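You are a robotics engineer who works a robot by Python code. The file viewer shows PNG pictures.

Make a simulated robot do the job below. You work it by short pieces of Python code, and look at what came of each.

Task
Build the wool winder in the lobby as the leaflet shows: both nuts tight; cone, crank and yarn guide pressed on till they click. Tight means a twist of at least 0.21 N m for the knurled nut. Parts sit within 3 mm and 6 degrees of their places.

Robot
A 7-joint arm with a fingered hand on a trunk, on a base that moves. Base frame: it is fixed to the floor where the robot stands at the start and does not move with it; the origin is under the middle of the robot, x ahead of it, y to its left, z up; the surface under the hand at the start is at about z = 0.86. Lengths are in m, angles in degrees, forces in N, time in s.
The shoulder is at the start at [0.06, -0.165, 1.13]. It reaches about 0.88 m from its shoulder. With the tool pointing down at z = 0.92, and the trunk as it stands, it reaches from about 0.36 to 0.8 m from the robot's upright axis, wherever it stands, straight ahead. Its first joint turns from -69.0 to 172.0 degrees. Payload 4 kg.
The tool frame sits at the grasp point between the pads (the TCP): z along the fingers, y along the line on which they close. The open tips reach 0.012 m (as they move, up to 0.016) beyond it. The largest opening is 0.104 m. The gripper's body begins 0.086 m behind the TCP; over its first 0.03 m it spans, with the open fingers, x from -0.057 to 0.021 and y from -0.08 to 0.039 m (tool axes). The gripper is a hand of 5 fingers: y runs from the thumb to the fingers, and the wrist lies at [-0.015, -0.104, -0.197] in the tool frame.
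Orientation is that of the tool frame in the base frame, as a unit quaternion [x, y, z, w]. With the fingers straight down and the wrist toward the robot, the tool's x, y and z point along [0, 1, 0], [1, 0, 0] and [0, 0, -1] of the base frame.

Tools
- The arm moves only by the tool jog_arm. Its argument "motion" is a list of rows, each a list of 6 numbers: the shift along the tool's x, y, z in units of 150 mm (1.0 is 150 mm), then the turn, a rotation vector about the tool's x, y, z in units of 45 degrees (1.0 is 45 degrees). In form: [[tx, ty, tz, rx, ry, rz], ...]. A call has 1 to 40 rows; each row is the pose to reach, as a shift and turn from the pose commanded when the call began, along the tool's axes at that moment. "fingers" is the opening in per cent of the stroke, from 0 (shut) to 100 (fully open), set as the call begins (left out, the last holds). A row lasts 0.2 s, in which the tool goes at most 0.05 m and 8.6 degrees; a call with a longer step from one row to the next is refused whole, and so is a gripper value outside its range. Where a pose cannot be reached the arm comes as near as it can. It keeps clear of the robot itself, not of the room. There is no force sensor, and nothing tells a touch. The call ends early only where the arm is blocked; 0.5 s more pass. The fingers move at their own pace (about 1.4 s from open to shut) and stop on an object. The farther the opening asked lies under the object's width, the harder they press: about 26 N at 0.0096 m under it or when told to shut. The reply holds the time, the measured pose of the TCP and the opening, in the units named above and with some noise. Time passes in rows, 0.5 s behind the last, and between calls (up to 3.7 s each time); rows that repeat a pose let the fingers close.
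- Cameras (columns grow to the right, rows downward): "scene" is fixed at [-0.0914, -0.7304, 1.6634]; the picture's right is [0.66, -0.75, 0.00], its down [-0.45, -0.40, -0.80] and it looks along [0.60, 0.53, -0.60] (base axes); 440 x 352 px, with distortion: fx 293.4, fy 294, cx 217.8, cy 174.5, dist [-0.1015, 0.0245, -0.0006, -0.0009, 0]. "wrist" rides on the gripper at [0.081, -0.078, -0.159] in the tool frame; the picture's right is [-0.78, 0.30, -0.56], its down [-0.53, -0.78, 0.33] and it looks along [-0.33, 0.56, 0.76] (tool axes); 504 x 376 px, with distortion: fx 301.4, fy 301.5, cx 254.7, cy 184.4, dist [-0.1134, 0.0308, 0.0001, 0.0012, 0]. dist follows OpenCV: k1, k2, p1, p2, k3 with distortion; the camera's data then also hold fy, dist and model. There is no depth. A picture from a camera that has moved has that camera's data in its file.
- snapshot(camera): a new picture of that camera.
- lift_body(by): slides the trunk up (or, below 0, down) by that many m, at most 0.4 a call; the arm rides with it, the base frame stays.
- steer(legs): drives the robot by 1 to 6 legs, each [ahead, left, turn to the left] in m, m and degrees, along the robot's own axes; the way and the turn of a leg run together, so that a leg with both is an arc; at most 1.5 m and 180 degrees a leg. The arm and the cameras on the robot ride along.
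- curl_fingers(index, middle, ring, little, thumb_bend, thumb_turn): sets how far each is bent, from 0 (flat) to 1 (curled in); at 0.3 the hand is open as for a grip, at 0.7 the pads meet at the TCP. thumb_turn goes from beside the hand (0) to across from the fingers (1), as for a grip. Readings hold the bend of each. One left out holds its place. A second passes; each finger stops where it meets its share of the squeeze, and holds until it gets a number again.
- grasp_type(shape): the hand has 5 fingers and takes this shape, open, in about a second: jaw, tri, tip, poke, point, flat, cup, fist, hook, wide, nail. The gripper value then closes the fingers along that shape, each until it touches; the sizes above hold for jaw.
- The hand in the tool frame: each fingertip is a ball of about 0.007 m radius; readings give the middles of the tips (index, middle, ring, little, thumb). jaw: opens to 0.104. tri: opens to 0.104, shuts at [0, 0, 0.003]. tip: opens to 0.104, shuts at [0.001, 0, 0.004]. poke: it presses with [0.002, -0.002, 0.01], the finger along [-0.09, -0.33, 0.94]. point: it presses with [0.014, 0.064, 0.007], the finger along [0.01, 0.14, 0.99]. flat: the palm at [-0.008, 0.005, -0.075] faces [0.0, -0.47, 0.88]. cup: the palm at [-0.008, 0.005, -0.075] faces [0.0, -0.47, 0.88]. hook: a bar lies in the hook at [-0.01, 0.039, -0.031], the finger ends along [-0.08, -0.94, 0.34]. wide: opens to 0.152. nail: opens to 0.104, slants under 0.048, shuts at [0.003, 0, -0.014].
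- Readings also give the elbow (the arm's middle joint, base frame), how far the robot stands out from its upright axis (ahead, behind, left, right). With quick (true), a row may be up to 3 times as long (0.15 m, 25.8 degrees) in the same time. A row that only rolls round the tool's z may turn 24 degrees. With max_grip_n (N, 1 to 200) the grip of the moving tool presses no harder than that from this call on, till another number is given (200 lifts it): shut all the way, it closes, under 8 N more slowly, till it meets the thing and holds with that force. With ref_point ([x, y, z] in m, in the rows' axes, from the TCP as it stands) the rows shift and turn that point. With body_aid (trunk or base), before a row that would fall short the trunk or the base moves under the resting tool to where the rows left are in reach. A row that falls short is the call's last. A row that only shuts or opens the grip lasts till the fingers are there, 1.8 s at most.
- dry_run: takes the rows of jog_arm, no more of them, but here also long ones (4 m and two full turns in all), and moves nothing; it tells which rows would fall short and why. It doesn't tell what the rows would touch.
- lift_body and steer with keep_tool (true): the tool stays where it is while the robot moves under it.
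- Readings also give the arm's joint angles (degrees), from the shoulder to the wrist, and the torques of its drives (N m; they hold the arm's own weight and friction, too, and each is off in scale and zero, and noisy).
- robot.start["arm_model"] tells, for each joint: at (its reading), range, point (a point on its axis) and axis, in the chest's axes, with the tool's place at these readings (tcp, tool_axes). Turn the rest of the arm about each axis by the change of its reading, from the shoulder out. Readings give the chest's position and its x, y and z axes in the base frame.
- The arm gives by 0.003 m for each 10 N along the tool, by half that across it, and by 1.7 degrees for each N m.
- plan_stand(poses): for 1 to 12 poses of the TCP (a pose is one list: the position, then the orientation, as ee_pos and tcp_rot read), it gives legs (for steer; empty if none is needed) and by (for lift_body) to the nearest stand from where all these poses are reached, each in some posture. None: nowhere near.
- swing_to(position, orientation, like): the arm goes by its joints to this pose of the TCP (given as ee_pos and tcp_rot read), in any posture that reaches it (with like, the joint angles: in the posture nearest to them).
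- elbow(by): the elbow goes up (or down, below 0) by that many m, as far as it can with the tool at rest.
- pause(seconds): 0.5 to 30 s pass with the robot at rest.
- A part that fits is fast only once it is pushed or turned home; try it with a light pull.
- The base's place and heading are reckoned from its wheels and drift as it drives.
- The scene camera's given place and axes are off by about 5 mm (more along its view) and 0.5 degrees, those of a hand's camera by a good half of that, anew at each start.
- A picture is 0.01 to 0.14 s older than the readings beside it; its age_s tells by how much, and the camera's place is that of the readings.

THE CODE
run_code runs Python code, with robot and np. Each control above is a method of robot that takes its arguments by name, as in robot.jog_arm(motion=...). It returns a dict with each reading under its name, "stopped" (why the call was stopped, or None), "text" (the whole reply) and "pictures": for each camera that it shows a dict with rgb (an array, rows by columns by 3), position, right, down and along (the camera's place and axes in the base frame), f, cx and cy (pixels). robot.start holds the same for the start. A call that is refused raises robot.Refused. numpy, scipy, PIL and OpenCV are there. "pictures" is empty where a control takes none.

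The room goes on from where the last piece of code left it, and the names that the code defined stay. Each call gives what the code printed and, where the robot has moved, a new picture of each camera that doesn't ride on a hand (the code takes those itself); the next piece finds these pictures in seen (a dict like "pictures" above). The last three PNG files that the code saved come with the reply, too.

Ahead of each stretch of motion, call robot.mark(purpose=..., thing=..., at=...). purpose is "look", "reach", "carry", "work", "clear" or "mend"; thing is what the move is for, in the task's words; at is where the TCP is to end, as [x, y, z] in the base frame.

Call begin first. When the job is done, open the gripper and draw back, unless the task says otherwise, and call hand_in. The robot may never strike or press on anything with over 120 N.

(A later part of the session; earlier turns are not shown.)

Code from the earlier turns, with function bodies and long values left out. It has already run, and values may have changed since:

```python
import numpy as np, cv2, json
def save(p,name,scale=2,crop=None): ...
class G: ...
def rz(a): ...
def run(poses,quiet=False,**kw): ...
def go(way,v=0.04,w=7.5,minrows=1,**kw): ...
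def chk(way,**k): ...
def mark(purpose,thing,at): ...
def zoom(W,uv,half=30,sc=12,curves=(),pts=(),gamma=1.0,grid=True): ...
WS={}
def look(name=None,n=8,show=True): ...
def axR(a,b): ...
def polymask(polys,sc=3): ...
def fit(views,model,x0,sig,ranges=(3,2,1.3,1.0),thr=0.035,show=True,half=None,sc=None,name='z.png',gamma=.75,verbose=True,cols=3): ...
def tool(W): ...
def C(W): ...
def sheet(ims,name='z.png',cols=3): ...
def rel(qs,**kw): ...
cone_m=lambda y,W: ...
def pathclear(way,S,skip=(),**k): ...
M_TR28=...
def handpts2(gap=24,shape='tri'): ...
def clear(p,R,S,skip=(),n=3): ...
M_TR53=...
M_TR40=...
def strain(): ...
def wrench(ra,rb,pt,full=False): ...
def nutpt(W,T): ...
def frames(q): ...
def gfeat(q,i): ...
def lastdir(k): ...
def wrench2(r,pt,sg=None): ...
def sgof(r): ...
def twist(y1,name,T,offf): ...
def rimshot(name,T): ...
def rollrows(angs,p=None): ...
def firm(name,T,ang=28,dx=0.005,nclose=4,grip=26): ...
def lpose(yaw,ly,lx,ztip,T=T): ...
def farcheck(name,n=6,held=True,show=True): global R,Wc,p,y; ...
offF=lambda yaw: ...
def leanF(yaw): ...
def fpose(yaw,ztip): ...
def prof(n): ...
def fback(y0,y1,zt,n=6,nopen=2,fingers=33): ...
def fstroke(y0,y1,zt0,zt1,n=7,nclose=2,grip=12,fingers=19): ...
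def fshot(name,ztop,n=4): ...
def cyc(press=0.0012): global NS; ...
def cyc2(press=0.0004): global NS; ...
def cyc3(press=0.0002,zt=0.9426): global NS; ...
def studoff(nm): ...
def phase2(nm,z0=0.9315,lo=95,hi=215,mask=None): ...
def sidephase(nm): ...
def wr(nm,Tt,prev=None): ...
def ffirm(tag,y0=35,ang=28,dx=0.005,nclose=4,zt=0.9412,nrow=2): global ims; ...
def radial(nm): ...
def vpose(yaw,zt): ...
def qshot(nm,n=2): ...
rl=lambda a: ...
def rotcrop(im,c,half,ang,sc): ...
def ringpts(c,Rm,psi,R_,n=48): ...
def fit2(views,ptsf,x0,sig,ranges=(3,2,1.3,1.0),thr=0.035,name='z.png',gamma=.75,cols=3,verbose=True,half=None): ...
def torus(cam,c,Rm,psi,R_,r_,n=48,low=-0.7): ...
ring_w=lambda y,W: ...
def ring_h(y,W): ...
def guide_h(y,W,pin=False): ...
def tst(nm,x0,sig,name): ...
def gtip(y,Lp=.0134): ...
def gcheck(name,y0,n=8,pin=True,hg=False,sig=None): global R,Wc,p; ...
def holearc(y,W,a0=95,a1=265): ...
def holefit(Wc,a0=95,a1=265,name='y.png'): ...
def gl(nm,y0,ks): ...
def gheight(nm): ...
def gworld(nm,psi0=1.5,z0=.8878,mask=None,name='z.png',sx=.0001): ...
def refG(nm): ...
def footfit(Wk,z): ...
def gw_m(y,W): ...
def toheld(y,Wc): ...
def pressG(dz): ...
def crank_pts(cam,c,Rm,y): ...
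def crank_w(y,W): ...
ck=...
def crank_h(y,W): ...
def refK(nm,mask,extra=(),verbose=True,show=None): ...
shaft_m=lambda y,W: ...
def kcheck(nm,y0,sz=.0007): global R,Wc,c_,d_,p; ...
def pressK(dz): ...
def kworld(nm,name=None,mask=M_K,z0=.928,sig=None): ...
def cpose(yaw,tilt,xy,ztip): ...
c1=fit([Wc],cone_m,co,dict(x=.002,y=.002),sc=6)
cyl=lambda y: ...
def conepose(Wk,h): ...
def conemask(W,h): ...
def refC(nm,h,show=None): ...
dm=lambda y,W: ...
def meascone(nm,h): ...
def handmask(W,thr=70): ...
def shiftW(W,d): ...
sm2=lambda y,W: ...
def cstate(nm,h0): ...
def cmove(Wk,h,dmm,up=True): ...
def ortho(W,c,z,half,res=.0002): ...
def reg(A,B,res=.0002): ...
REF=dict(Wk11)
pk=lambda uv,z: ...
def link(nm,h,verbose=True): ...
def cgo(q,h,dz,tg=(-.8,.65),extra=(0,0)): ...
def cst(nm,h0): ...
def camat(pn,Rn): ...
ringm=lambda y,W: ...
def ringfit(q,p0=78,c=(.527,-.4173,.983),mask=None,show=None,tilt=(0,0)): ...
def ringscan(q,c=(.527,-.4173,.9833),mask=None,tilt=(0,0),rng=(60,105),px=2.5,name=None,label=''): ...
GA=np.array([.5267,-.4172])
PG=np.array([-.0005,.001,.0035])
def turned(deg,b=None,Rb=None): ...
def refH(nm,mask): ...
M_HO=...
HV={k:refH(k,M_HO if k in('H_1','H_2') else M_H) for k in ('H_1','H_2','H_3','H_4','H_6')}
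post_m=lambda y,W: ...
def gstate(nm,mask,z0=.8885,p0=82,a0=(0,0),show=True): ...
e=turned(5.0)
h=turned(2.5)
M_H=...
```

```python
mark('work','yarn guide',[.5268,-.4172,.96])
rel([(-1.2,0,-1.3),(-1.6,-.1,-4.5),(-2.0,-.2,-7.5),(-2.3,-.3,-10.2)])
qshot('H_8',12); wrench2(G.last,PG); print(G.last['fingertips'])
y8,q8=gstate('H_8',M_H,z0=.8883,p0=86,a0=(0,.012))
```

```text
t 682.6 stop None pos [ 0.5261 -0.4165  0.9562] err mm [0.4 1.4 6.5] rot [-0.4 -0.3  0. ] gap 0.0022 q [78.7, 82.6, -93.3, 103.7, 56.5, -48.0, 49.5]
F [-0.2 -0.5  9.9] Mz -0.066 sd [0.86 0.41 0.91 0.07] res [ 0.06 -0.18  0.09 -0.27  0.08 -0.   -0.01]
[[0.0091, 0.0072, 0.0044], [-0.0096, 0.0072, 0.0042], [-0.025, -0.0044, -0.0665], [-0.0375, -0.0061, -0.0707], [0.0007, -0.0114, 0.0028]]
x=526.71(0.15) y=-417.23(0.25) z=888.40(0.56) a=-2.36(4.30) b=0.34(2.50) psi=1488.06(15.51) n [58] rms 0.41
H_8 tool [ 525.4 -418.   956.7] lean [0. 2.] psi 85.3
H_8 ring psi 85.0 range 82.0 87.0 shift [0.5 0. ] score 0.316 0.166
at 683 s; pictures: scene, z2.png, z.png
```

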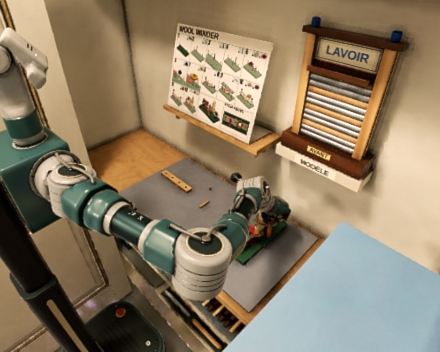

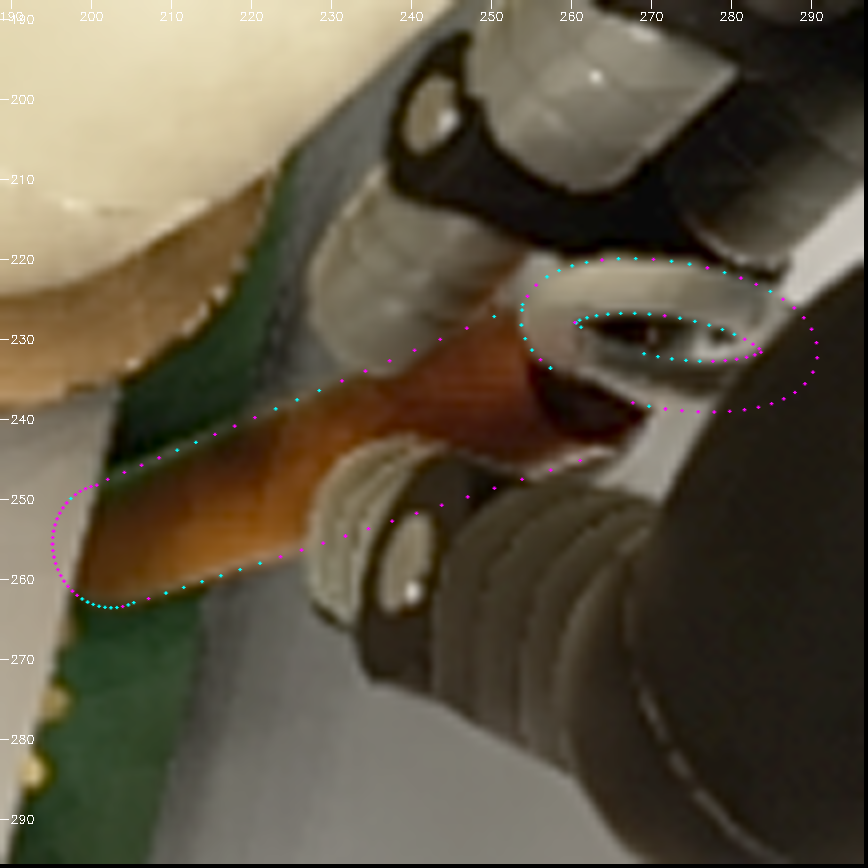

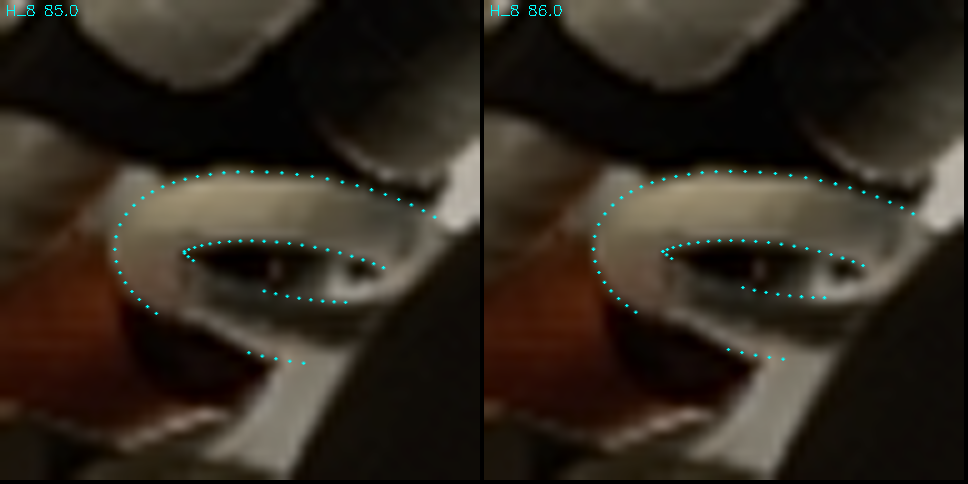

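```python
rel([(-.25,-.1,-2.7)])
qshot('H_9',12); wrench2(G.last,PG); print(G.last['fingertips'])
y9,q9=gstate('H_9',M_H,z0=.888,p0=85,a0=(0,0))
```

```text
t 683.0 stop None pos [ 0.5262 -0.4169  0.9561] err mm [0.7 1.1 9.1] rot [-0.3 -0.4  0. ] gap 0.0021 q [78.6, 82.6, -93.2, 103.6, 56.3, -47.8, 49.6]
F [-1.4 -0.7 13.9] Mz 0.039 sd [0.86 0.41 0.91 0.07] res [-0.31 -0.01  0.06  0.16 -0.05 -0.01  0.01]
[[0.0091, 0.0072, 0.0044], [-0.009, 0.0059, 0.0043], [-0.025, -0.0044, -0.0665], [-0.0375, -0.0061, -0.0707], [0.0007, -0.0114, 0.0028]]
x=526.73(0.15) y=-417.35(0.25) z=888.43(0.58) a=-3.39(4.34) b=-1.12(2.67) psi=1487.36(15.39) n [68] rms 0.39
H_9 tool [ 525.5 -418.5  956.3] lean [-1.  3.] psi 85.2
H_9 ring psi 85.0 range 83.0 90.0 shift [0.25 0.  ] score 0.318 0.157
at 683 s; pictures: scene, z2.png, z.png
```

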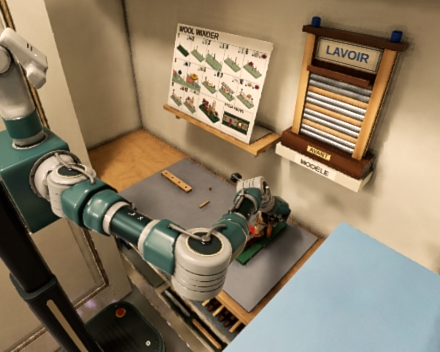

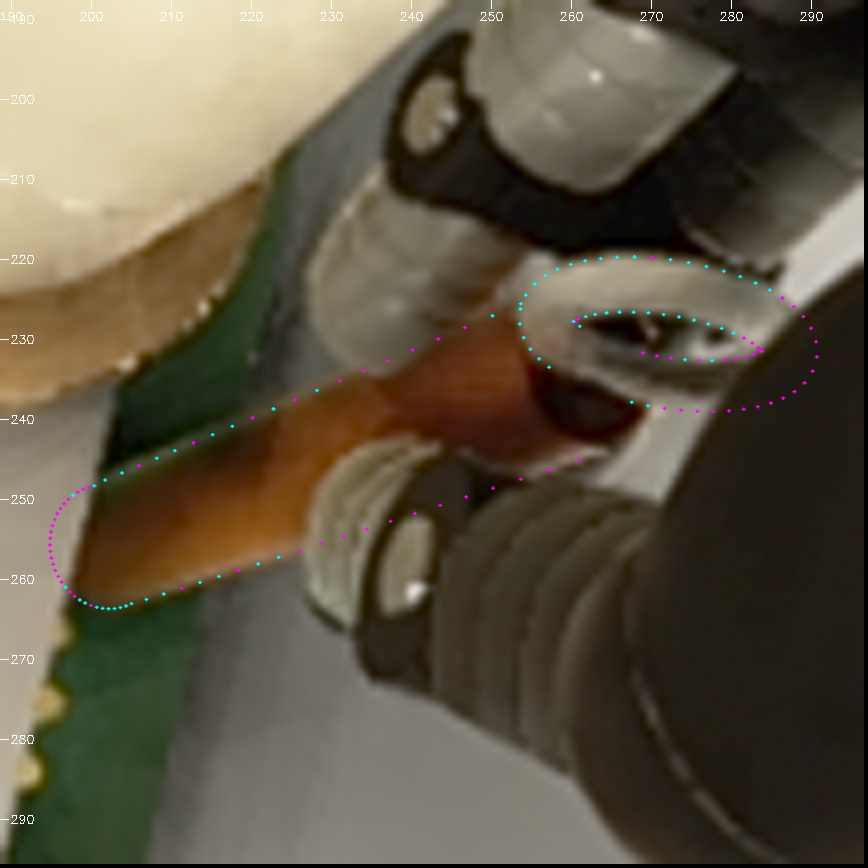

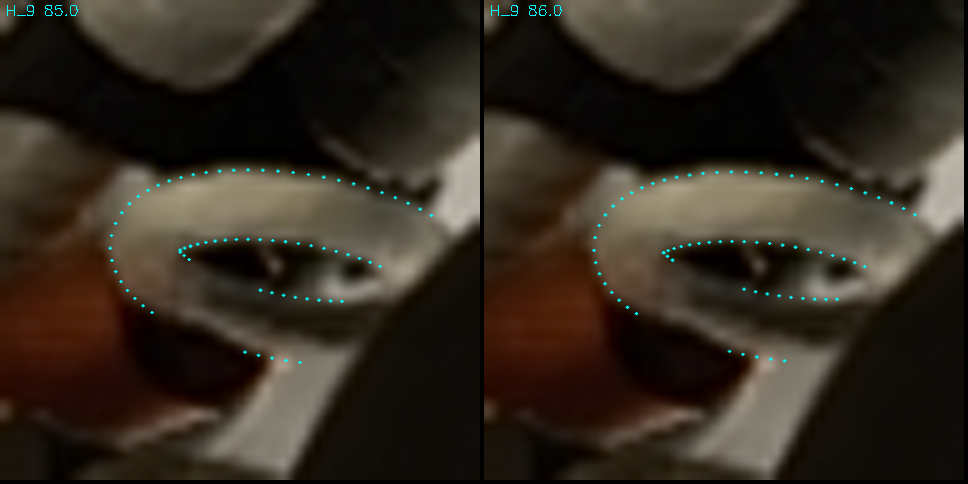

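```python
rel([(.5,.15,4.5),(1.0,.3,8.8),(1.2,.35,10.4)])
qshot('H_10',12); wrench2(G.last,PG); print(G.last['fingertips'])
y10,q10=gstate('H_10',M_H,z0=.8883,p0=85,a0=(0,0),show=False)
```

```text
t 684.1 stop None pos [ 0.5245 -0.4184  0.9581] err mm [-2.2 -0.7  0.7] rot [-0.1  0.2  0. ] gap 0.0016 q [78.8, 82.8, -92.9, 104.0, 56.9, -48.9, 49.2]
F [ 0.5 -0.6 -2.3] Mz 0.087 sd [0.85 0.41 0.9  0.07] res [ 0.07  0.61 -0.18  0.21 -0.05  0.04  0.01]
[[0.0088, 0.0074, 0.0039], [-0.0087, 0.0071, 0.0054], [-0.025, -0.0044, -0.0665], [-0.0375, -0.0061, -0.0707], [0.0007, -0.0114, 0.0028]]
x=526.72(0.14) y=-417.29(0.24) z=888.59(0.54) a=-5.86(3.80) b=0.95(2.22) psi=1540.97(14.72) n [65] rms 0.36
H_10 tool [ 525.2 -418.5  957.3] lean [1. 6.] psi 88.3
H_10 ring psi 90.0 range 85.0 91.0 shift [-0.25 -0.25] score 0.329 0.148
at 684 s; pictures: scene
```

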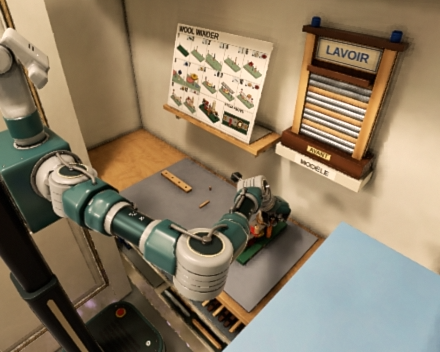

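```python
rel([(.15,.05,.75)])
qshot('H_11',12); wrench2(G.last,PG); print(G.last['fingertips'])
y11,q11=gstate('H_11',M_H,z0=.8885,p0=87,a0=(0,0),show=False)
sheet([zoom(WS[k],(262,234),30,8,gamma=.6) for k in ('H_7','H_9','H_10','H_11')],'z.png',4)
```

```text
t 684.5 stop None pos [ 0.5248 -0.4184  0.9582] err mm [-2.  -0.8  0. ] rot [-0.1  0.2  0. ] gap 0.0015 q [78.8, 82.7, -92.9, 103.9, 56.9, -49.0, 49.1]
F [-1.  -0.4 -2.8] Mz -0.02 sd [0.84 0.41 0.9  0.07] res [ 0.17 -0.04  0.03 -0.26  0.08  0.01 -0.01]
[[0.0088, 0.0074, 0.0039], [-0.0087, 0.0071, 0.0054], [-0.025, -0.0044, -0.0665], [-0.0375, -0.0061, -0.0707], [0.0007, -0.0114, 0.0028]]
x=526.75(0.14) y=-417.24(0.24) z=888.68(0.57) a=-4.11(4.28) b=-0.29(2.49) psi=1494.33(14.42) n [63] rms 0.43
H_11 tool [ 525.5 -418.5  957.5] lean [-0.  4.] psi 85.6
H_11 ring psi 90.0 range 84.0 92.0 shift [ 0.25 -0.75] score 0.31 0.168
at 684 s; pictures: scene, z.png
```

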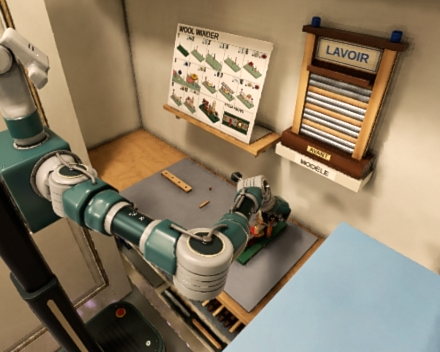

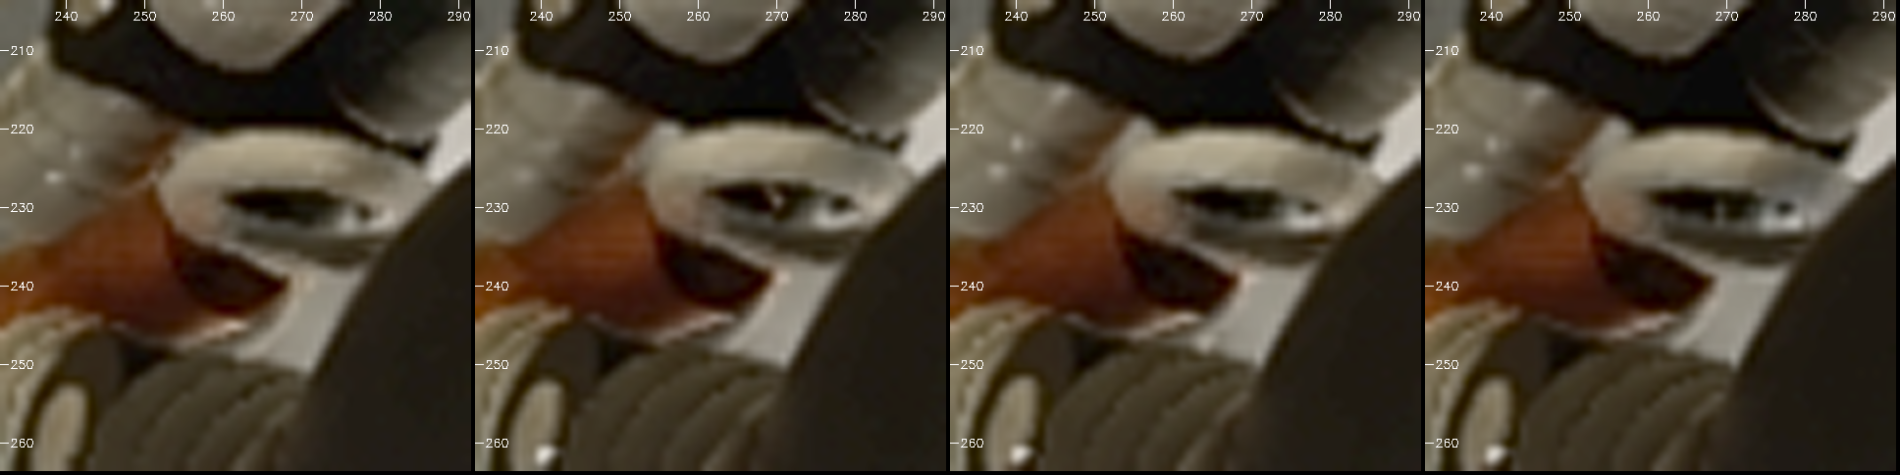

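```python
rel([(0,.05,.75)])
qshot('H_12',12); wrench2(G.last,PG); print(G.last['fingertips'])
y12,q12_=gstate('H_12',M_H,z0=.8885,p0=87,a0=(0,0),show=False)
```

```text
t 685.2 stop None pos [ 0.5251 -0.4193  0.9617] err mm [-1.7 -1.7  2.8] rot [-0.4 -0.  -0.1] gap 0.0012 q [79.0, 82.7, -92.7, 103.8, 57.2, -49.1, 48.8]
F [-0.4 -0.2  0.7] Mz 0.087 sd [0.84 0.41 0.9  0.07] res [ 0.01 -0.3   0.06 -0.07  0.01 -0.02 -0.  ]
[[0.0088, 0.0074, 0.0039], [-0.0087, 0.0071, 0.0054], [-0.025, -0.0044, -0.0665], [-0.0375, -0.0061, -0.0707], [0.0007, -0.0114, 0.0028]]
x=526.73(0.19) y=-417.16(0.26) z=888.34(0.65) a=-13.96(6.47) b=-4.76(3.49) psi=1413.44(20.86) n [41] rms 0.48
H_12 tool [ 526.2 -418.7  960.9] lean [-5. 14.] psi 81.0
H_12 ring psi 71.0 range 71.0 73.0 shift [-1. -1.] score 0.198 0.156
at 685 s; pictures: scene
```

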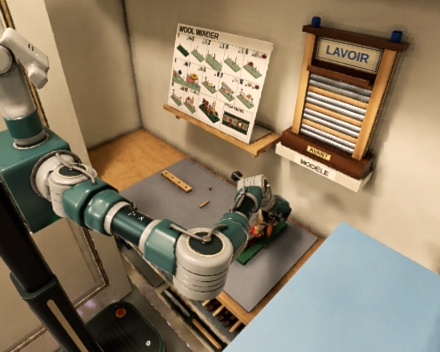

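```python
y12,q12_=gstate('H_12',M_H,z0=.892,p0=87,a0=(0,.01))
print(G.p)
```

```text
x=526.60(0.14) y=-417.20(0.23) z=891.89(0.54) a=3.87(3.87) b=14.69(2.29) psi=1514.01(15.30) n [66] rms 0.39
H_12 tool [ 526.2 -418.7  960.9] lean [15. -4.] psi 86.7
H_12 ring psi 90.0 range 85.0 92.0 shift [-0.25 -0.5 ] score 0.308 0.14
[ 0.5268 -0.4176  0.9589]
at 685 s; pictures: z2.png, z.png
```

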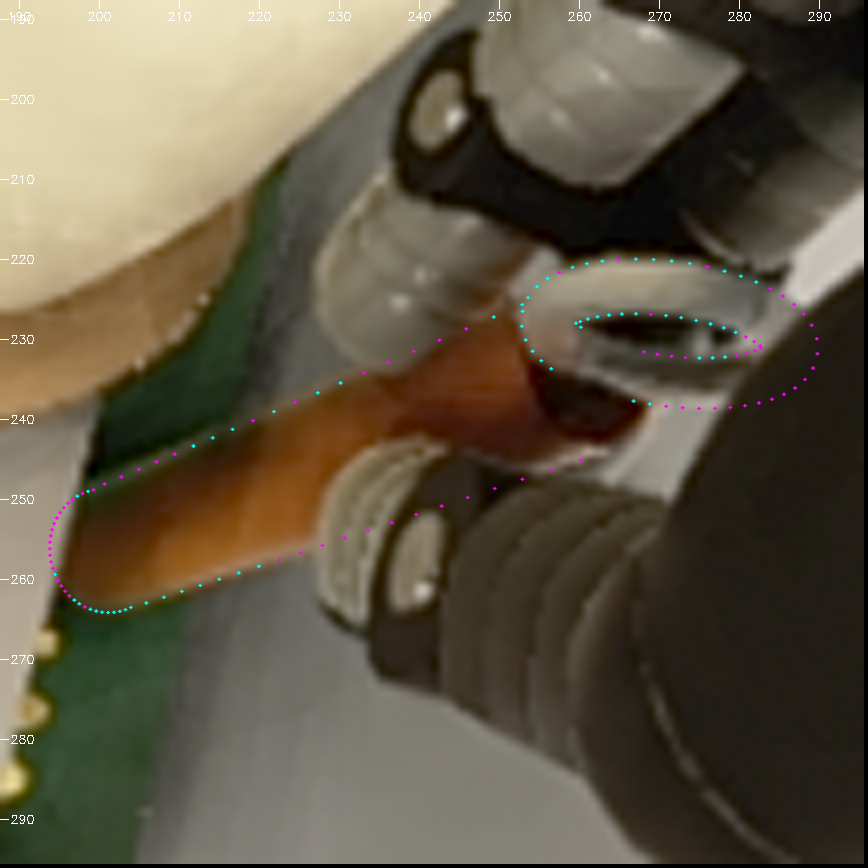

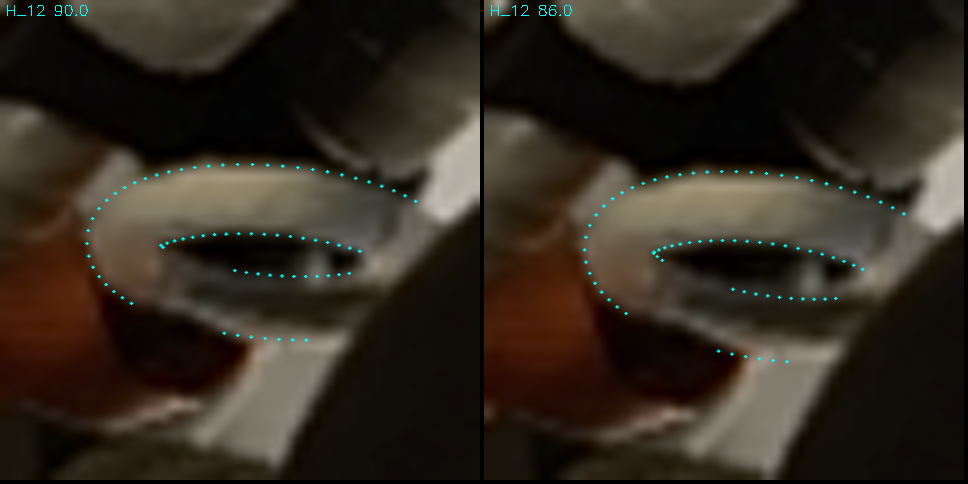

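```python
b=G.p.copy(); print(b)
run([(np.array([.5267,-.4175,.9565]),G.R),(np.array([.5264,-.4176,.9545]),G.R)])
qshot('H_13',12); wrench2(G.last,PG); print(G.last['fingertips'])
y13,q13_=gstate('H_13',M_H,z0=.889,p0=87,a0=(0,.005),show=False)
sheet([zoom(WS[k],(262,234),30,8,gamma=.6) for k in ('H_9','H_10','H_12','H_13')],'z.png',4)
```

```text
[ 0.5268 -0.4176  0.9589]
t 686.0 stop None pos [ 0.5255 -0.4178  0.9577] err mm [-0.9 -0.2  3.2] rot [-0.4 -0.  -0.1] gap 0.0013 q [78.5, 82.6, -92.8, 103.9, 56.6, -48.7, 49.4]
F [-1.4 -1.7  4.9] Mz 0.049 sd [0.85 0.41 0.91 0.07] res [-0.15 -0.09  0.06  0.03 -0.01 -0.01  0.  ]
[[0.0088, 0.0074, 0.0039], [-0.0087, 0.0071, 0.0054], [-0.025, -0.0044, -0.0665], [-0.0375, -0.0061, -0.0707], [0.0007, -0.0114, 0.0028]]
x=526.37(0.15) y=-417.38(0.24) z=889.08(0.57) a=-6.80(4.46) b=2.02(2.60) psi=1510.68(15.31) n [60] rms 0.43
H_13 tool [ 525.1 -417.9  958.1] lean [2. 7.] psi 86.6
H_13 ring psi 91.0 range 87.0 92.0 shift [-0.75 -0.75] score 0.315 0.147
at 686 s; pictures: scene, z.png
```

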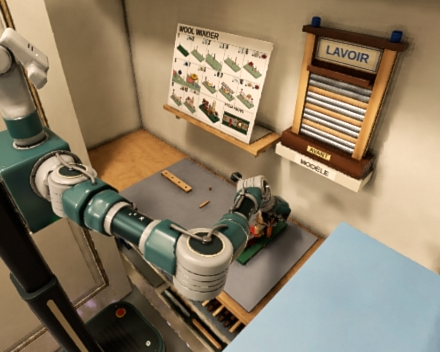

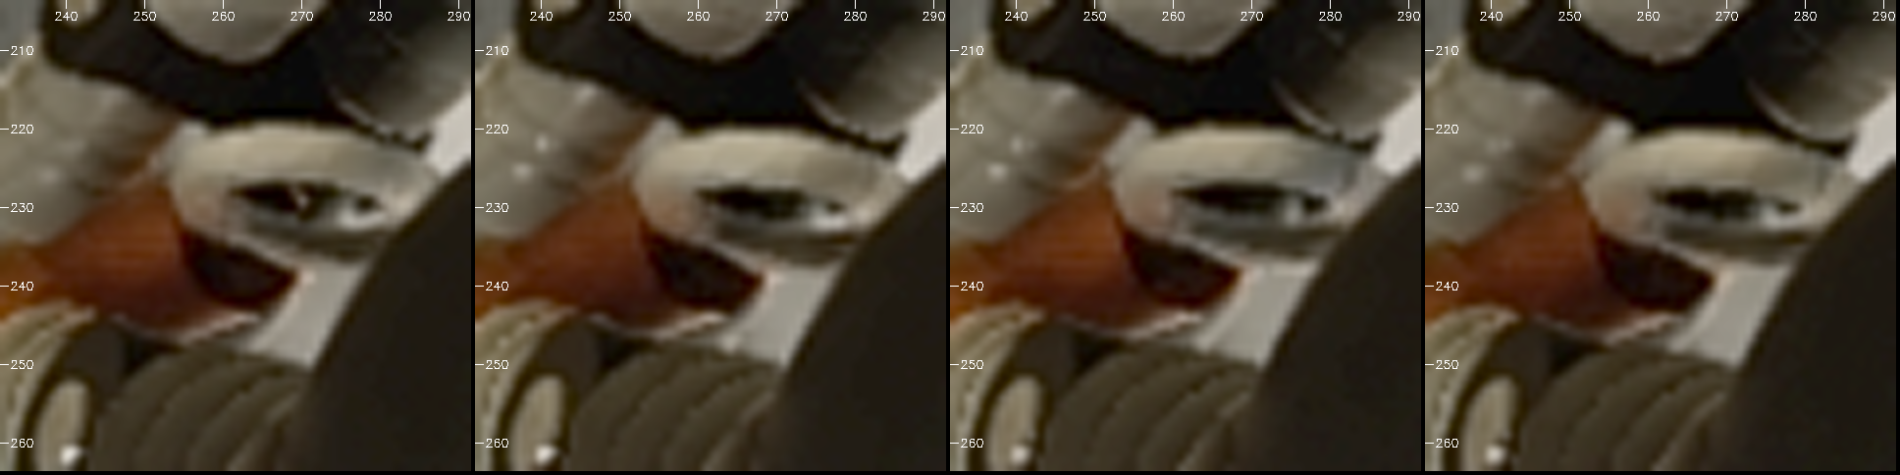

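```python
run([(np.array([.5260,-.4179,.9505]),G.R),(np.array([.5255,-.4181,.9468]),G.R),(np.array([.5251,-.4183,.9437]),G.R)],fingers=0,max_grip_n=11)
qshot('H_14',12); wrench2(G.last,PG); print(G.last['fingertips'])
y14,q14_=gstate('H_14',M_H,z0=.888,p0=86,a0=(0,0),show=False)
sheet([zoom(WS[k],(262,234),30,8,gamma=.6) for k in ('H_9','H_13','H_14')],'z.png',4)
```

```text
t 686.8 stop None pos [ 0.526  -0.4173  0.9572] err mm [ 0.9  1.  13.5] rot [-0.6 -0.6  0. ] gap 0.0027 q [78.0, 82.4, -92.8, 103.4, 56.0, -47.6, 49.6]
F [-2.3 -1.3 17.8] Mz 0.118 sd [0.87 0.41 0.91 0.07] res [-0.29  0.17  0.05  0.07 -0.02  0.01  0.  ]
[[0.008, 0.0066, 0.0036], [-0.0098, 0.0065, 0.0044], [-0.025, -0.0044, -0.0665], [-0.0375, -0.0061, -0.0707], [-0.0001, -0.0111, 0.0029]]
x=526.67(0.16) y=-417.33(0.24) z=888.34(0.56) a=-4.16(4.20) b=4.99(2.60) psi=1512.26(19.86) n [60] rms 0.42
H_14 tool [ 526.2 -417.9  956.7] lean [5. 4.] psi 86.6
H_14 ring psi 85.0 range 84.0 91.0 shift [0.25 0.25] score 0.34 0.162
at 687 s; pictures: scene, z.png
```

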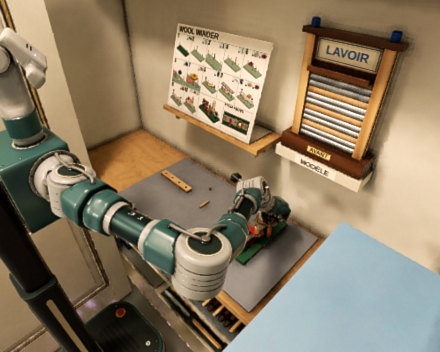

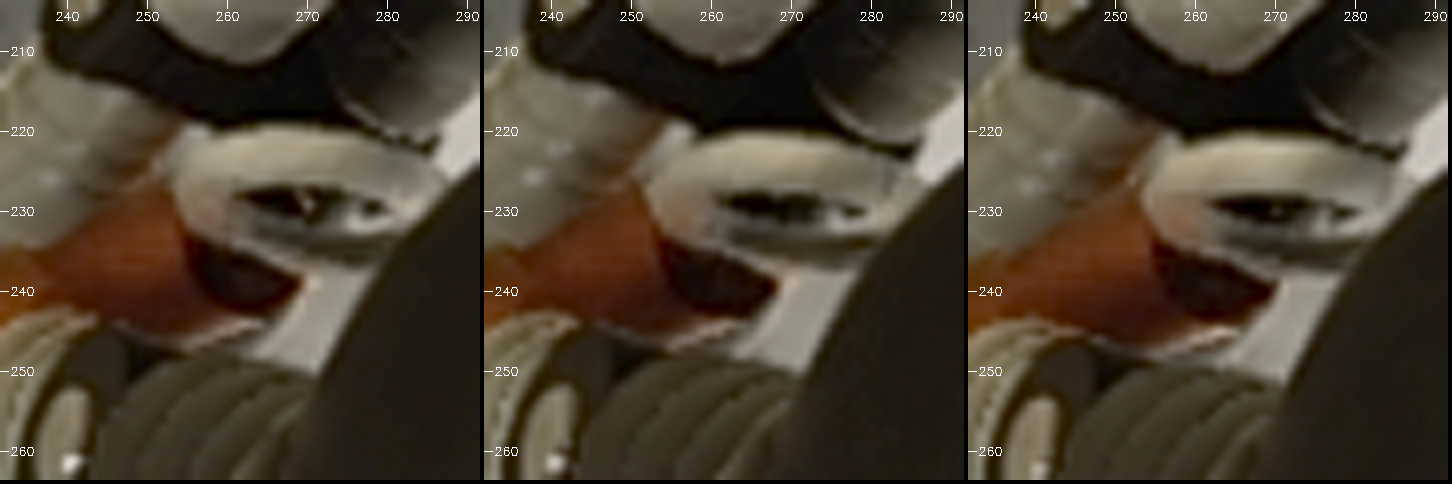

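```python
run([(np.array([.5256,-.4182,.9490]),G.R),(np.array([.5262,-.4180,.9545]),G.R),(np.array([.5265,-.4179,.9569]),G.R)])
qshot('H_15',12); wrench2(G.last,PG); print(G.last['fingertips'])
y15,q15_=gstate('H_15',M_H,z0=.8885,p0=86,a0=(0,0),show=False)
```

```text
t 688.0 stop None pos [ 0.525  -0.4169  0.9583] err mm [-1.5  1.   1.4] rot [-0.2  0.3 -0.1] gap 0.002 q [78.2, 82.7, -92.3, 104.0, 56.8, -49.0, 49.1]
F [ 0.1 -1.  -1.6] Mz 0.066 sd [0.84 0.41 0.9  0.07] res [ 0.08  0.66 -0.2   0.22 -0.05  0.05  0.01]
[[0.0085, 0.0077, 0.004], [-0.0089, 0.0067, 0.0047], [-0.025, -0.0044, -0.0665], [-0.0375, -0.0061, -0.0707], [-0.0001, -0.0111, 0.0029]]
x=526.74(0.15) y=-417.26(0.24) z=888.83(0.56) a=-7.35(3.99) b=-1.35(2.45) psi=1544.76(20.08) n [61] rms 0.44
H_15 tool [ 525.4 -418.2  957.5] lean [-1.  7.] psi 88.5
H_15 ring psi 92.0 range 87.0 93.0 shift [ 0.  -0.5] score 0.333 0.147
at 688 s; pictures: scene
```

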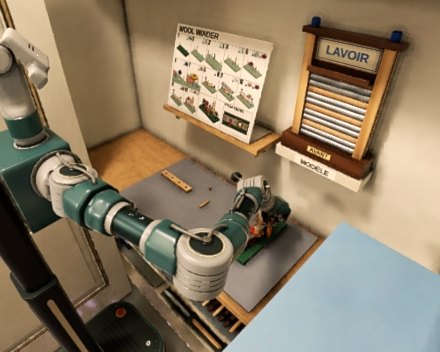

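```python
mark('clear','yarn guide',[.5268,-.4172,1.03])
e=(np.array([.5262,-.4183,.9545]),G.R)
run([e,e],fingers=0,max_grip_n=11)
run([e]*3,fingers=0,max_grip_n=1)
qshot('H_16',12); wrench2(G.last,PG); print(G.last['fingertips'])
y16,q16_=gstate('H_16',M_H,z0=.8883,p0=87,a0=(0,0),show=False)
sheet([zoom(WS[k],(262,234),30,8,gamma=.6) for k in ('H_14','H_15','H_16')],'z.png',4)
```

```text
t 688.8 stop None pos [ 0.525  -0.4173  0.958 ] err mm [-1.2  1.   3.5] rot [-0.2  0.1 -0.1] gap 0.0008 q [78.1, 82.7, -92.3, 103.9, 56.6, -48.7, 49.3]
t 689.9 stop None pos [ 0.525 -0.417  0.958] err mm [-1.2  1.3  3.5] rot [-0.2  0.1 -0.1] gap 0.0014 q [78.1, 82.6, -92.3, 103.8, 56.7, -48.7, 49.2]
F [ 0.2 -1.7  3. ] Mz 0.01 sd [0.85 0.41 0.9  0.07] res [ 0.13  0.25 -0.05 -0.12  0.05  0.03 -0.01]
[[0.0085, 0.0077, 0.004], [-0.0092, 0.0068, 0.0034], [-0.0251, -0.006, -0.0604], [-0.0372, -0.0081, -0.0659], [-0.0005, -0.0119, 0.0032]]
x=526.60(0.15) y=-417.31(0.24) z=888.48(0.57) a=-5.47(4.19) b=-0.91(2.58) psi=1524.76(14.08) n [60] rms 0.39
H_16 tool [ 525.4 -418.4  957. ] lean [-1.  5.] psi 87.4
H_16 ring psi 92.0 range 86.0 94.0 shift [ 0. -1.] score 0.325 0.148
at 690 s; pictures: scene, z.png
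```

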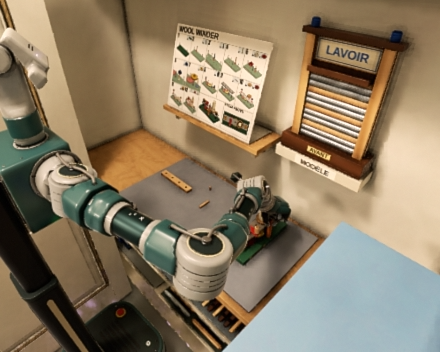

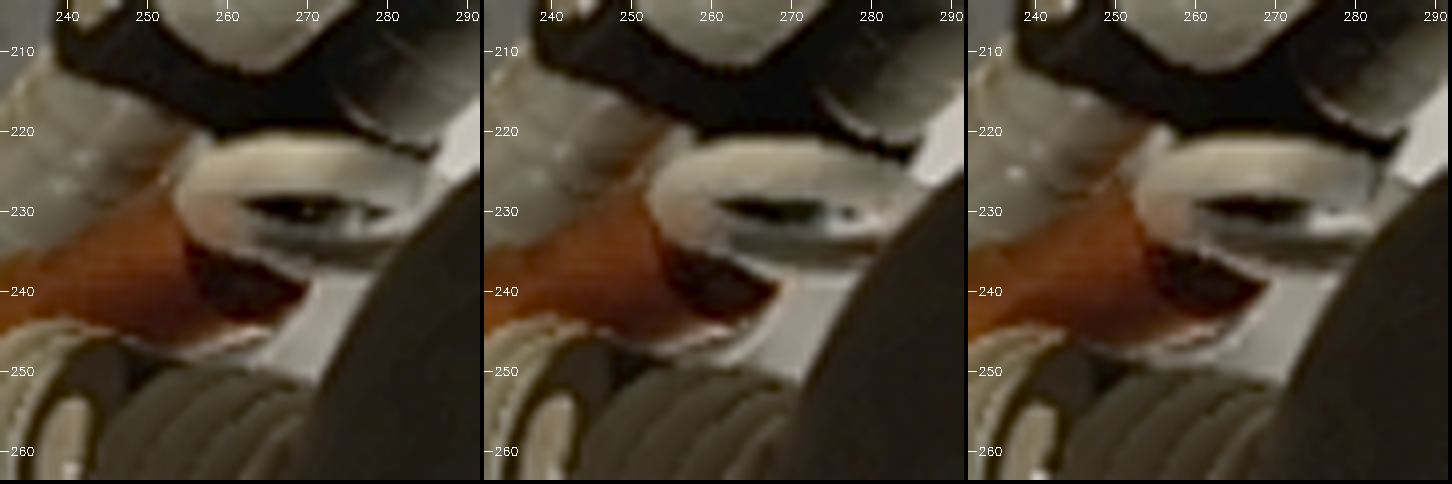

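```python
r=run([(G.p,G.R)],fingers=21); print(r['fingertips'])
qshot('H_17',12); wrench2(G.last,PG)
M_HO2=polymask([[(220,254),(243,253),(268,258),(283,229),(300,215),(330,205),(504,205),(504,376),(350,376),(350,295),(285,320),(255,310),(220,290)],[(232,212),(240,185),(270,150),(330,125),(504,125),(504,215),(300,215),(285,216),(255,215),(248,221),(236,223)]],sc=1)
y17,q17_=gstate('H_17',M_HO2,z0=.8883,p0=87,a0=(0,0))
```

```text
t 691.2 stop None pos [ 0.5249 -0.4169  0.9572] err mm [-1.3  1.4  2.7] rot [-0.1  0.2  0. ] gap 0.0192 q [78.0, 82.6, -92.4, 103.9, 56.7, -48.6, 49.3]
[[0.0078, 0.0181, 0.0041], [-0.0089, 0.0177, 0.0041], [-0.0243, -0.0065, -0.0558], [-0.0377, -0.0081, -0.0626], [0.0, -0.0194, 0.0032]]
F [ 0.3  0.3 -0.2] Mz -0.036 sd [0.85 0.41 0.91 0.07] res [ 0.05  0.65 -0.09 -0.09  0.05  0.06 -0.  ]
x=526.60(0.14) y=-417.39(0.24) z=888.54(0.56) a=-4.68(4.10) b=-0.81(2.32) psi=1513.71(12.31) n [68] rms 0.42
H_17 tool [ 525.1 -417.5  955.8] lean [-1.  5.] psi 86.7
H_17 ring psi 89.0 range 85.0 91.0 shift [ 0.  -0.5] score 0.339 0.141
at 691 s; pictures: scene, z2.png, z.png
```

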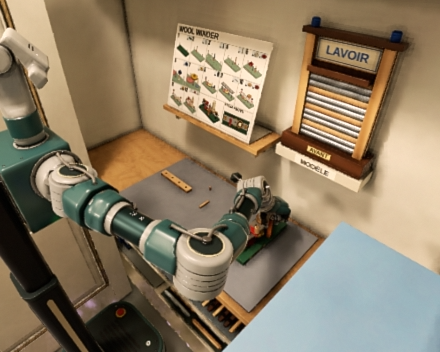

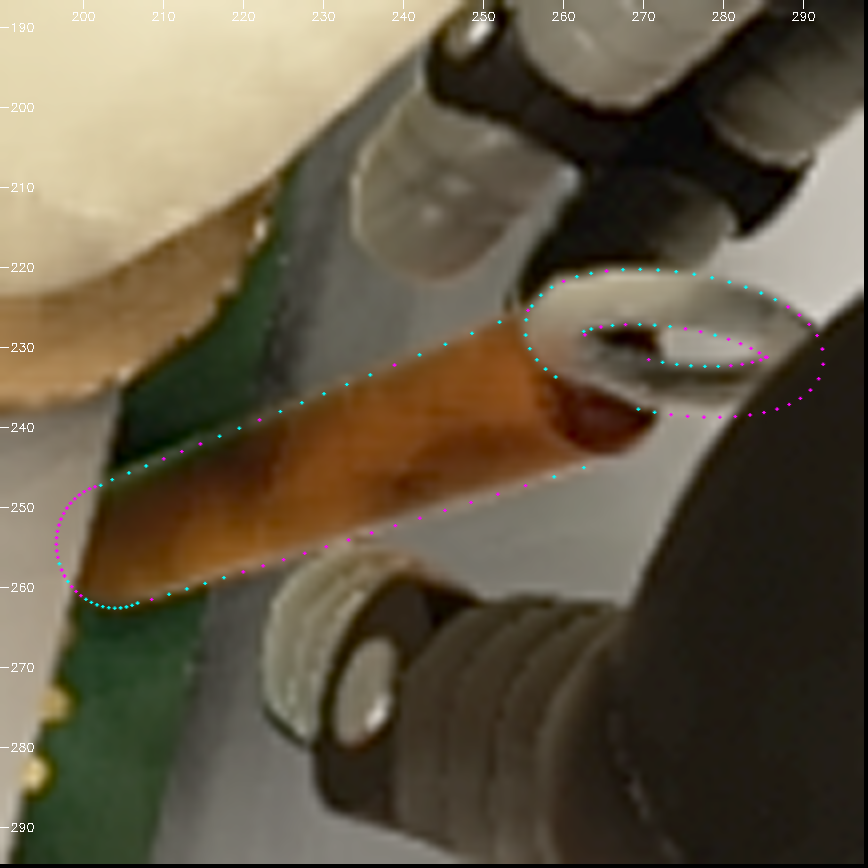

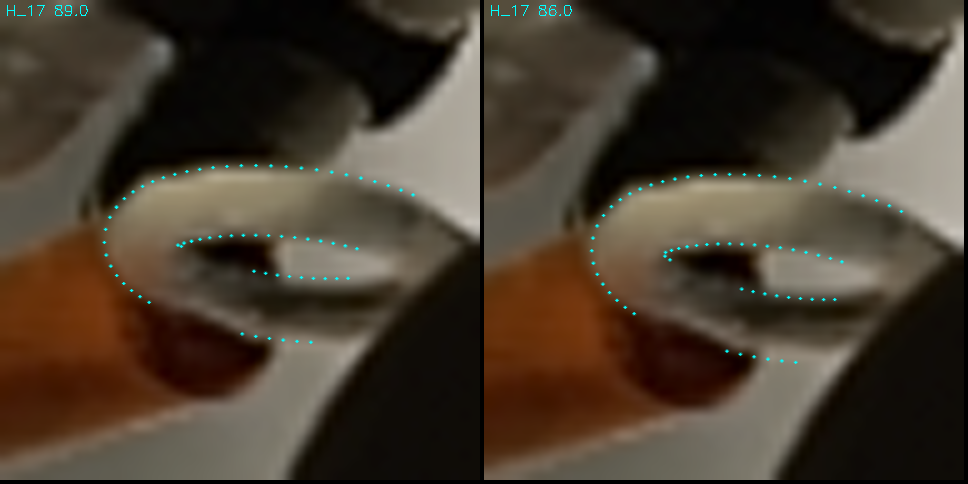

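```python
HV['H_17']=q17_; HV['H_8']=q8
cv_=[HV[k] for k in ('END','H_1','H_2','H_4','H_17')]+[dict(REF,mask=REF['mk'])]
y0=dict(ck,x=.4634,y=-.3729,z=.9277,psi=np.radians(-92.6),rh=.0098,dk=.0358,L=.0436,e=.008,w=.0096,a=-.01)
y=fit2(cv_,crank_w,y0,dict(x=.001,y=.001,z=.002,psi=.05,a=.06,b=.04,rh=.0004,h1=.0004,h2=.0004,h3=.0004,e=.001,L=.001,w=.0004,dk=.001,rk=.0003),ranges=(2,1.5,1.2,1),thr=.025,name='z.png')
# on the mat, sizes as just found, tilt free
mv=[]
for k in ('K_1','K_2'):
    q=C(WS[k]); q['mask']=M_TR40; mv.append(q)
ym=fit2(mv,crank_w,dict(y,x=ck['x'],y=ck['y'],z=.8697,psi=ck['psi'],a=0,b=0),dict(x=.002,y=.002,z=.001,psi=.03,a=.05,b=.02),ranges=(3,2,1.5,1.2,1),thr=.025,name='z2.png')
# guide: ring height from two directions, loose state
for grp in ((HV['END'],HV['H_1'],HV['H_2']),):
    fit2(list(grp),gw_m,dict(x=GA[0],y=GA[1],z=.889,a=0,b=0,psi=np.radians(77)),dict(x=.0005,y=.0005,z=.002,a=.02,b=.02,psi=.05),ranges=(2,1.5,1.2,1),thr=.025,name=None)
fit2([q17_],gw_m,dict(x=GA[0],y=GA[1],z=.888,a=0,b=0,psi=np.radians(86.5)),dict(x=.0002,y=.0002,z=.002,a=.002,b=.002,psi=.05),ranges=(2,1.5,1.2,1),thr=.025,name=None);
```

```text
x=463.41(0.06) y=-372.86(0.09) z=928.48(0.24) psi=-1620.59(2.13) a=-0.77(6.13) b=5.06(2.53) rh=9.91(0.05) h1=23.34(0.32) h2=28.76(0.27) h3=51.47(0.24) e=8.29(0.18) L=42.76(0.27) w=9.58(0.05) dk=34.93(0.20) rk=8.05(0.04) n [122, 144, 92, 73, 98, 26] rms 0.43
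x=591.38(0.23) y=-86.71(0.29) z=869.16(0.62) psi=-1670.87(7.06) a=-20.66(8.09) b=-7.99(7.95) n [67, 48] rms 0.42
x=526.07(0.10) y=-417.05(0.19) z=890.20(0.28) a=-0.97(2.65) b=0.67(1.33) psi=1330.35(9.91) n [106, 62, 54] rms 0.45
x=526.64(0.13) y=-417.26(0.18) z=888.24(0.40) a=-0.51(1.80) b=0.12(1.42) psi=1514.54(11.86) n [64] rms 0.47
at 691 s; pictures: z.png, z2.png
```

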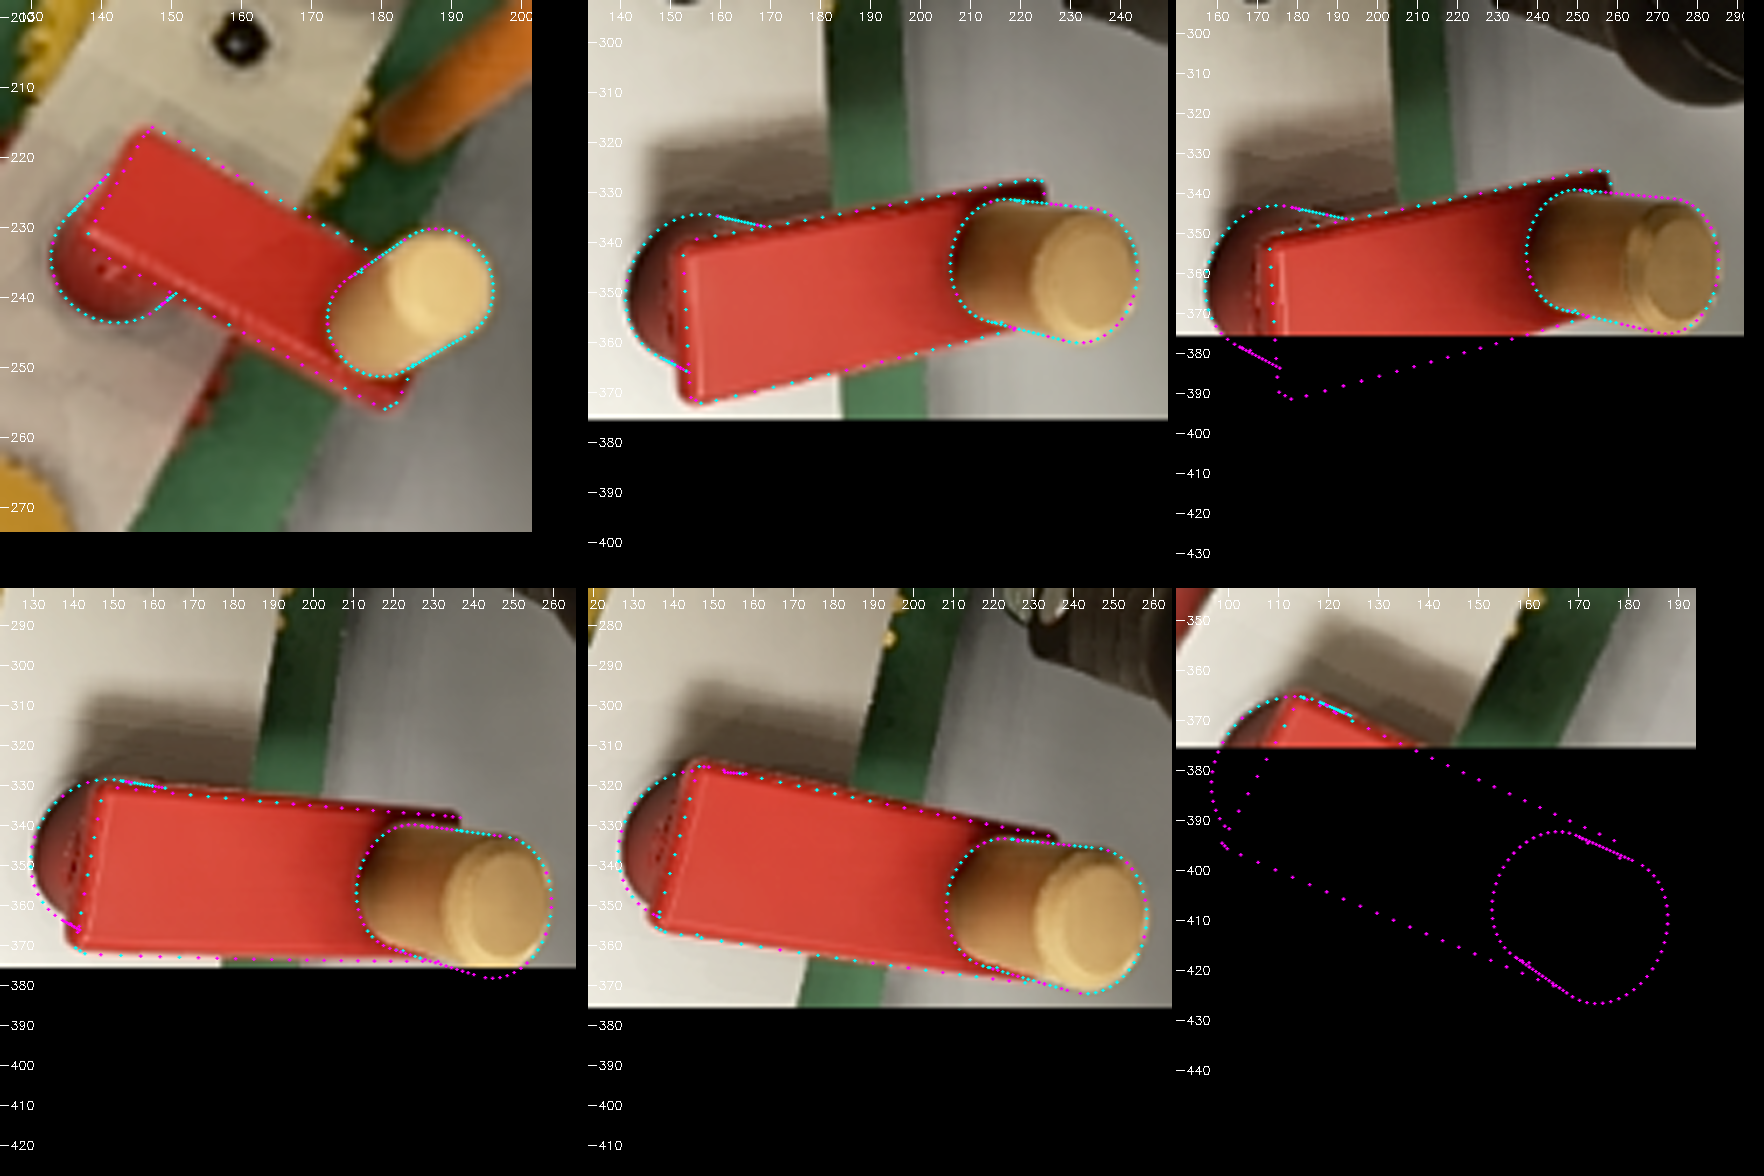

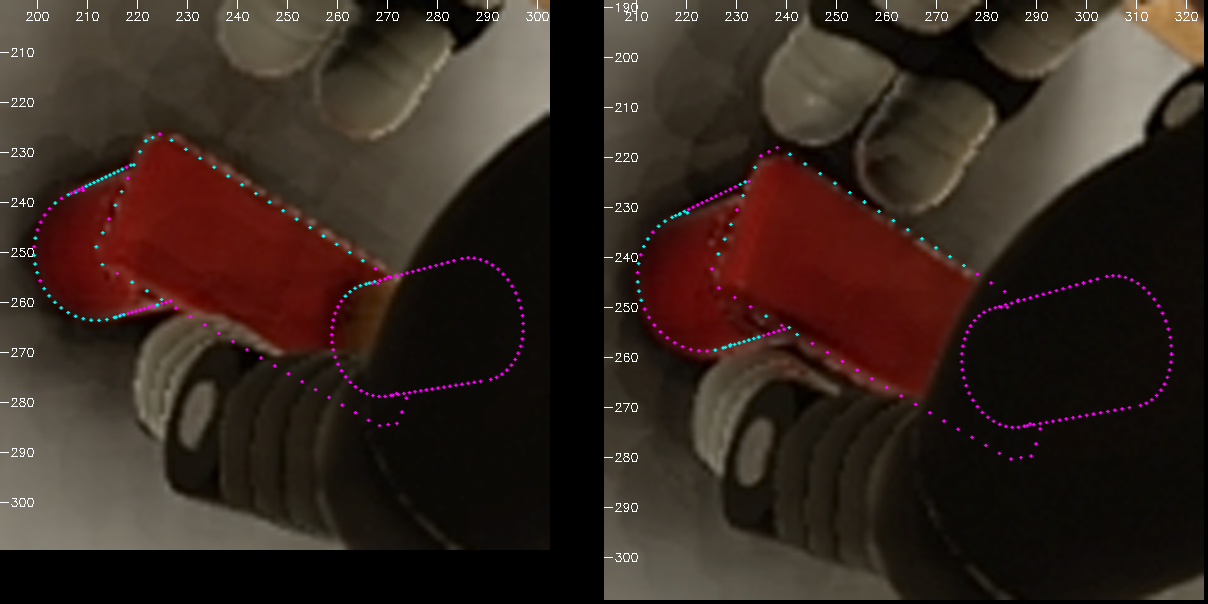

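```python
pc_,Rc_=WS['C_21']['cmd']; pc_=pc_+np.array([-.0004,0,-.003])
b=G.p.copy(); Rb=G.R
G.off=np.array([-.0015,.0005,.0018])
w1=[(b+[0,0,.03],Rb),(b+[-.001,-.001,.058],Rb)]
w2=[(b+[.004,.006,.082],rz(5)@Rb),(pc_+[-.001,-.002,.054],Rc_),(pc_+[0,0,.04],Rc_)]
pathclear(w1,handpts2(20),skip=('guide','guidering'))
pathclear(w2+[(pc_,Rc_)],handpts2(46),p0=w1[-1][0],Rs=Rb); chk(w1+w2+[(pc_,Rc_)],v=.025)
```

```text
[(8.8, 'cone'), (11.3, 'cone2'), (12.9, 'cone3'), (16.0, 'disc'), (18.5, 'knob'), (23.2, 'crankend'), (25.1, 'brass')]
[(4.0, 'cone2'), (6.0, 'cone3'), (19.1, 'shelf2'), (20.9, 'guidering'), (21.5, 'cone'), (28.0, 'guide'), (31.2, 'brass')]
9 every row is in reach
at 691 s; pictures: scene
```

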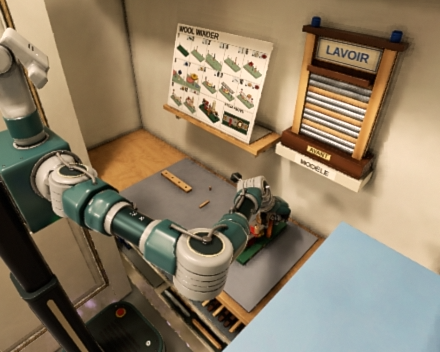

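```python
go(w1,v=.025); qshot('H_18',12)
mark('mend','cone',pc_)
go(w2,v=.016,fingers=46,max_grip_n=4)
W=look('D_1',n=12,show=False); save(W,'w.png',2)
qd=refH('D_1',np.maximum(M_TR40,M_TR53))
cf=fit([qd],cone_m,dict(c1,x=.5515,y=-.3787,z=.935,a=0,b=0),dict(x=.001,y=.001,z=.001,a=.01,b=.01),name='z.png')
p,R=tool(qd); cg=np.array([cf['x'],cf['y'],cf['z']])+axR(cf['a'],cf['b'])[:,2]*.054; print(cg,R.T@(cg+[0,0,.04]-p)*1e3)
q18_=refH('H_18',M_TR28); fit2([q18_],gw_m,dict(x=GA[0],y=GA[1],z=.888,a=0,b=0,psi=np.radians(86.5)),dict(x=.0002,y=.0002,z=.002,a=.002,b=.002,psi=.05),ranges=(2,1.5,1.2,1),thr=.025,name='z2.png');
```

```text
t 692.5 stop None pos [ 0.523  -0.4183  1.0143] err mm [-2.2  1.   1.8] rot [-0.2  0.3 -0.1] gap 0.0193 q [82.2, 84.5, -87.3, 106.0, 62.7, -56.4, 44.0]
t 694.4 stop None pos [ 0.5497 -0.377   1.0316] err mm [-2.1  1.3  1.6] rot [-0.1  0.1  0.1] gap 0.0439 q [81.9, 81.6, -84.8, 104.8, 69.4, -50.2, 29.3]
tool [ 0.5508 -0.3763  1.0324] off mm [-1.    1.98  2.42] rot [-0.17  0.13  0.14]
x=551.48(0.15) y=-378.41(0.14) z=935.65(0.53) a=-6.63(2.91) b=-13.13(3.46) n [159] rms 0.32
[ 0.5508 -0.378   0.9896] [-0.7164 -0.0977  2.8815]
x=526.65(0.12) y=-417.12(0.17) z=888.41(0.52) a=0.28(1.74) b=1.33(1.34) psi=1510.15(13.21) n [91] rms 0.48
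at 694 s; pictures: scene, w.png, z.png, z2.png
```

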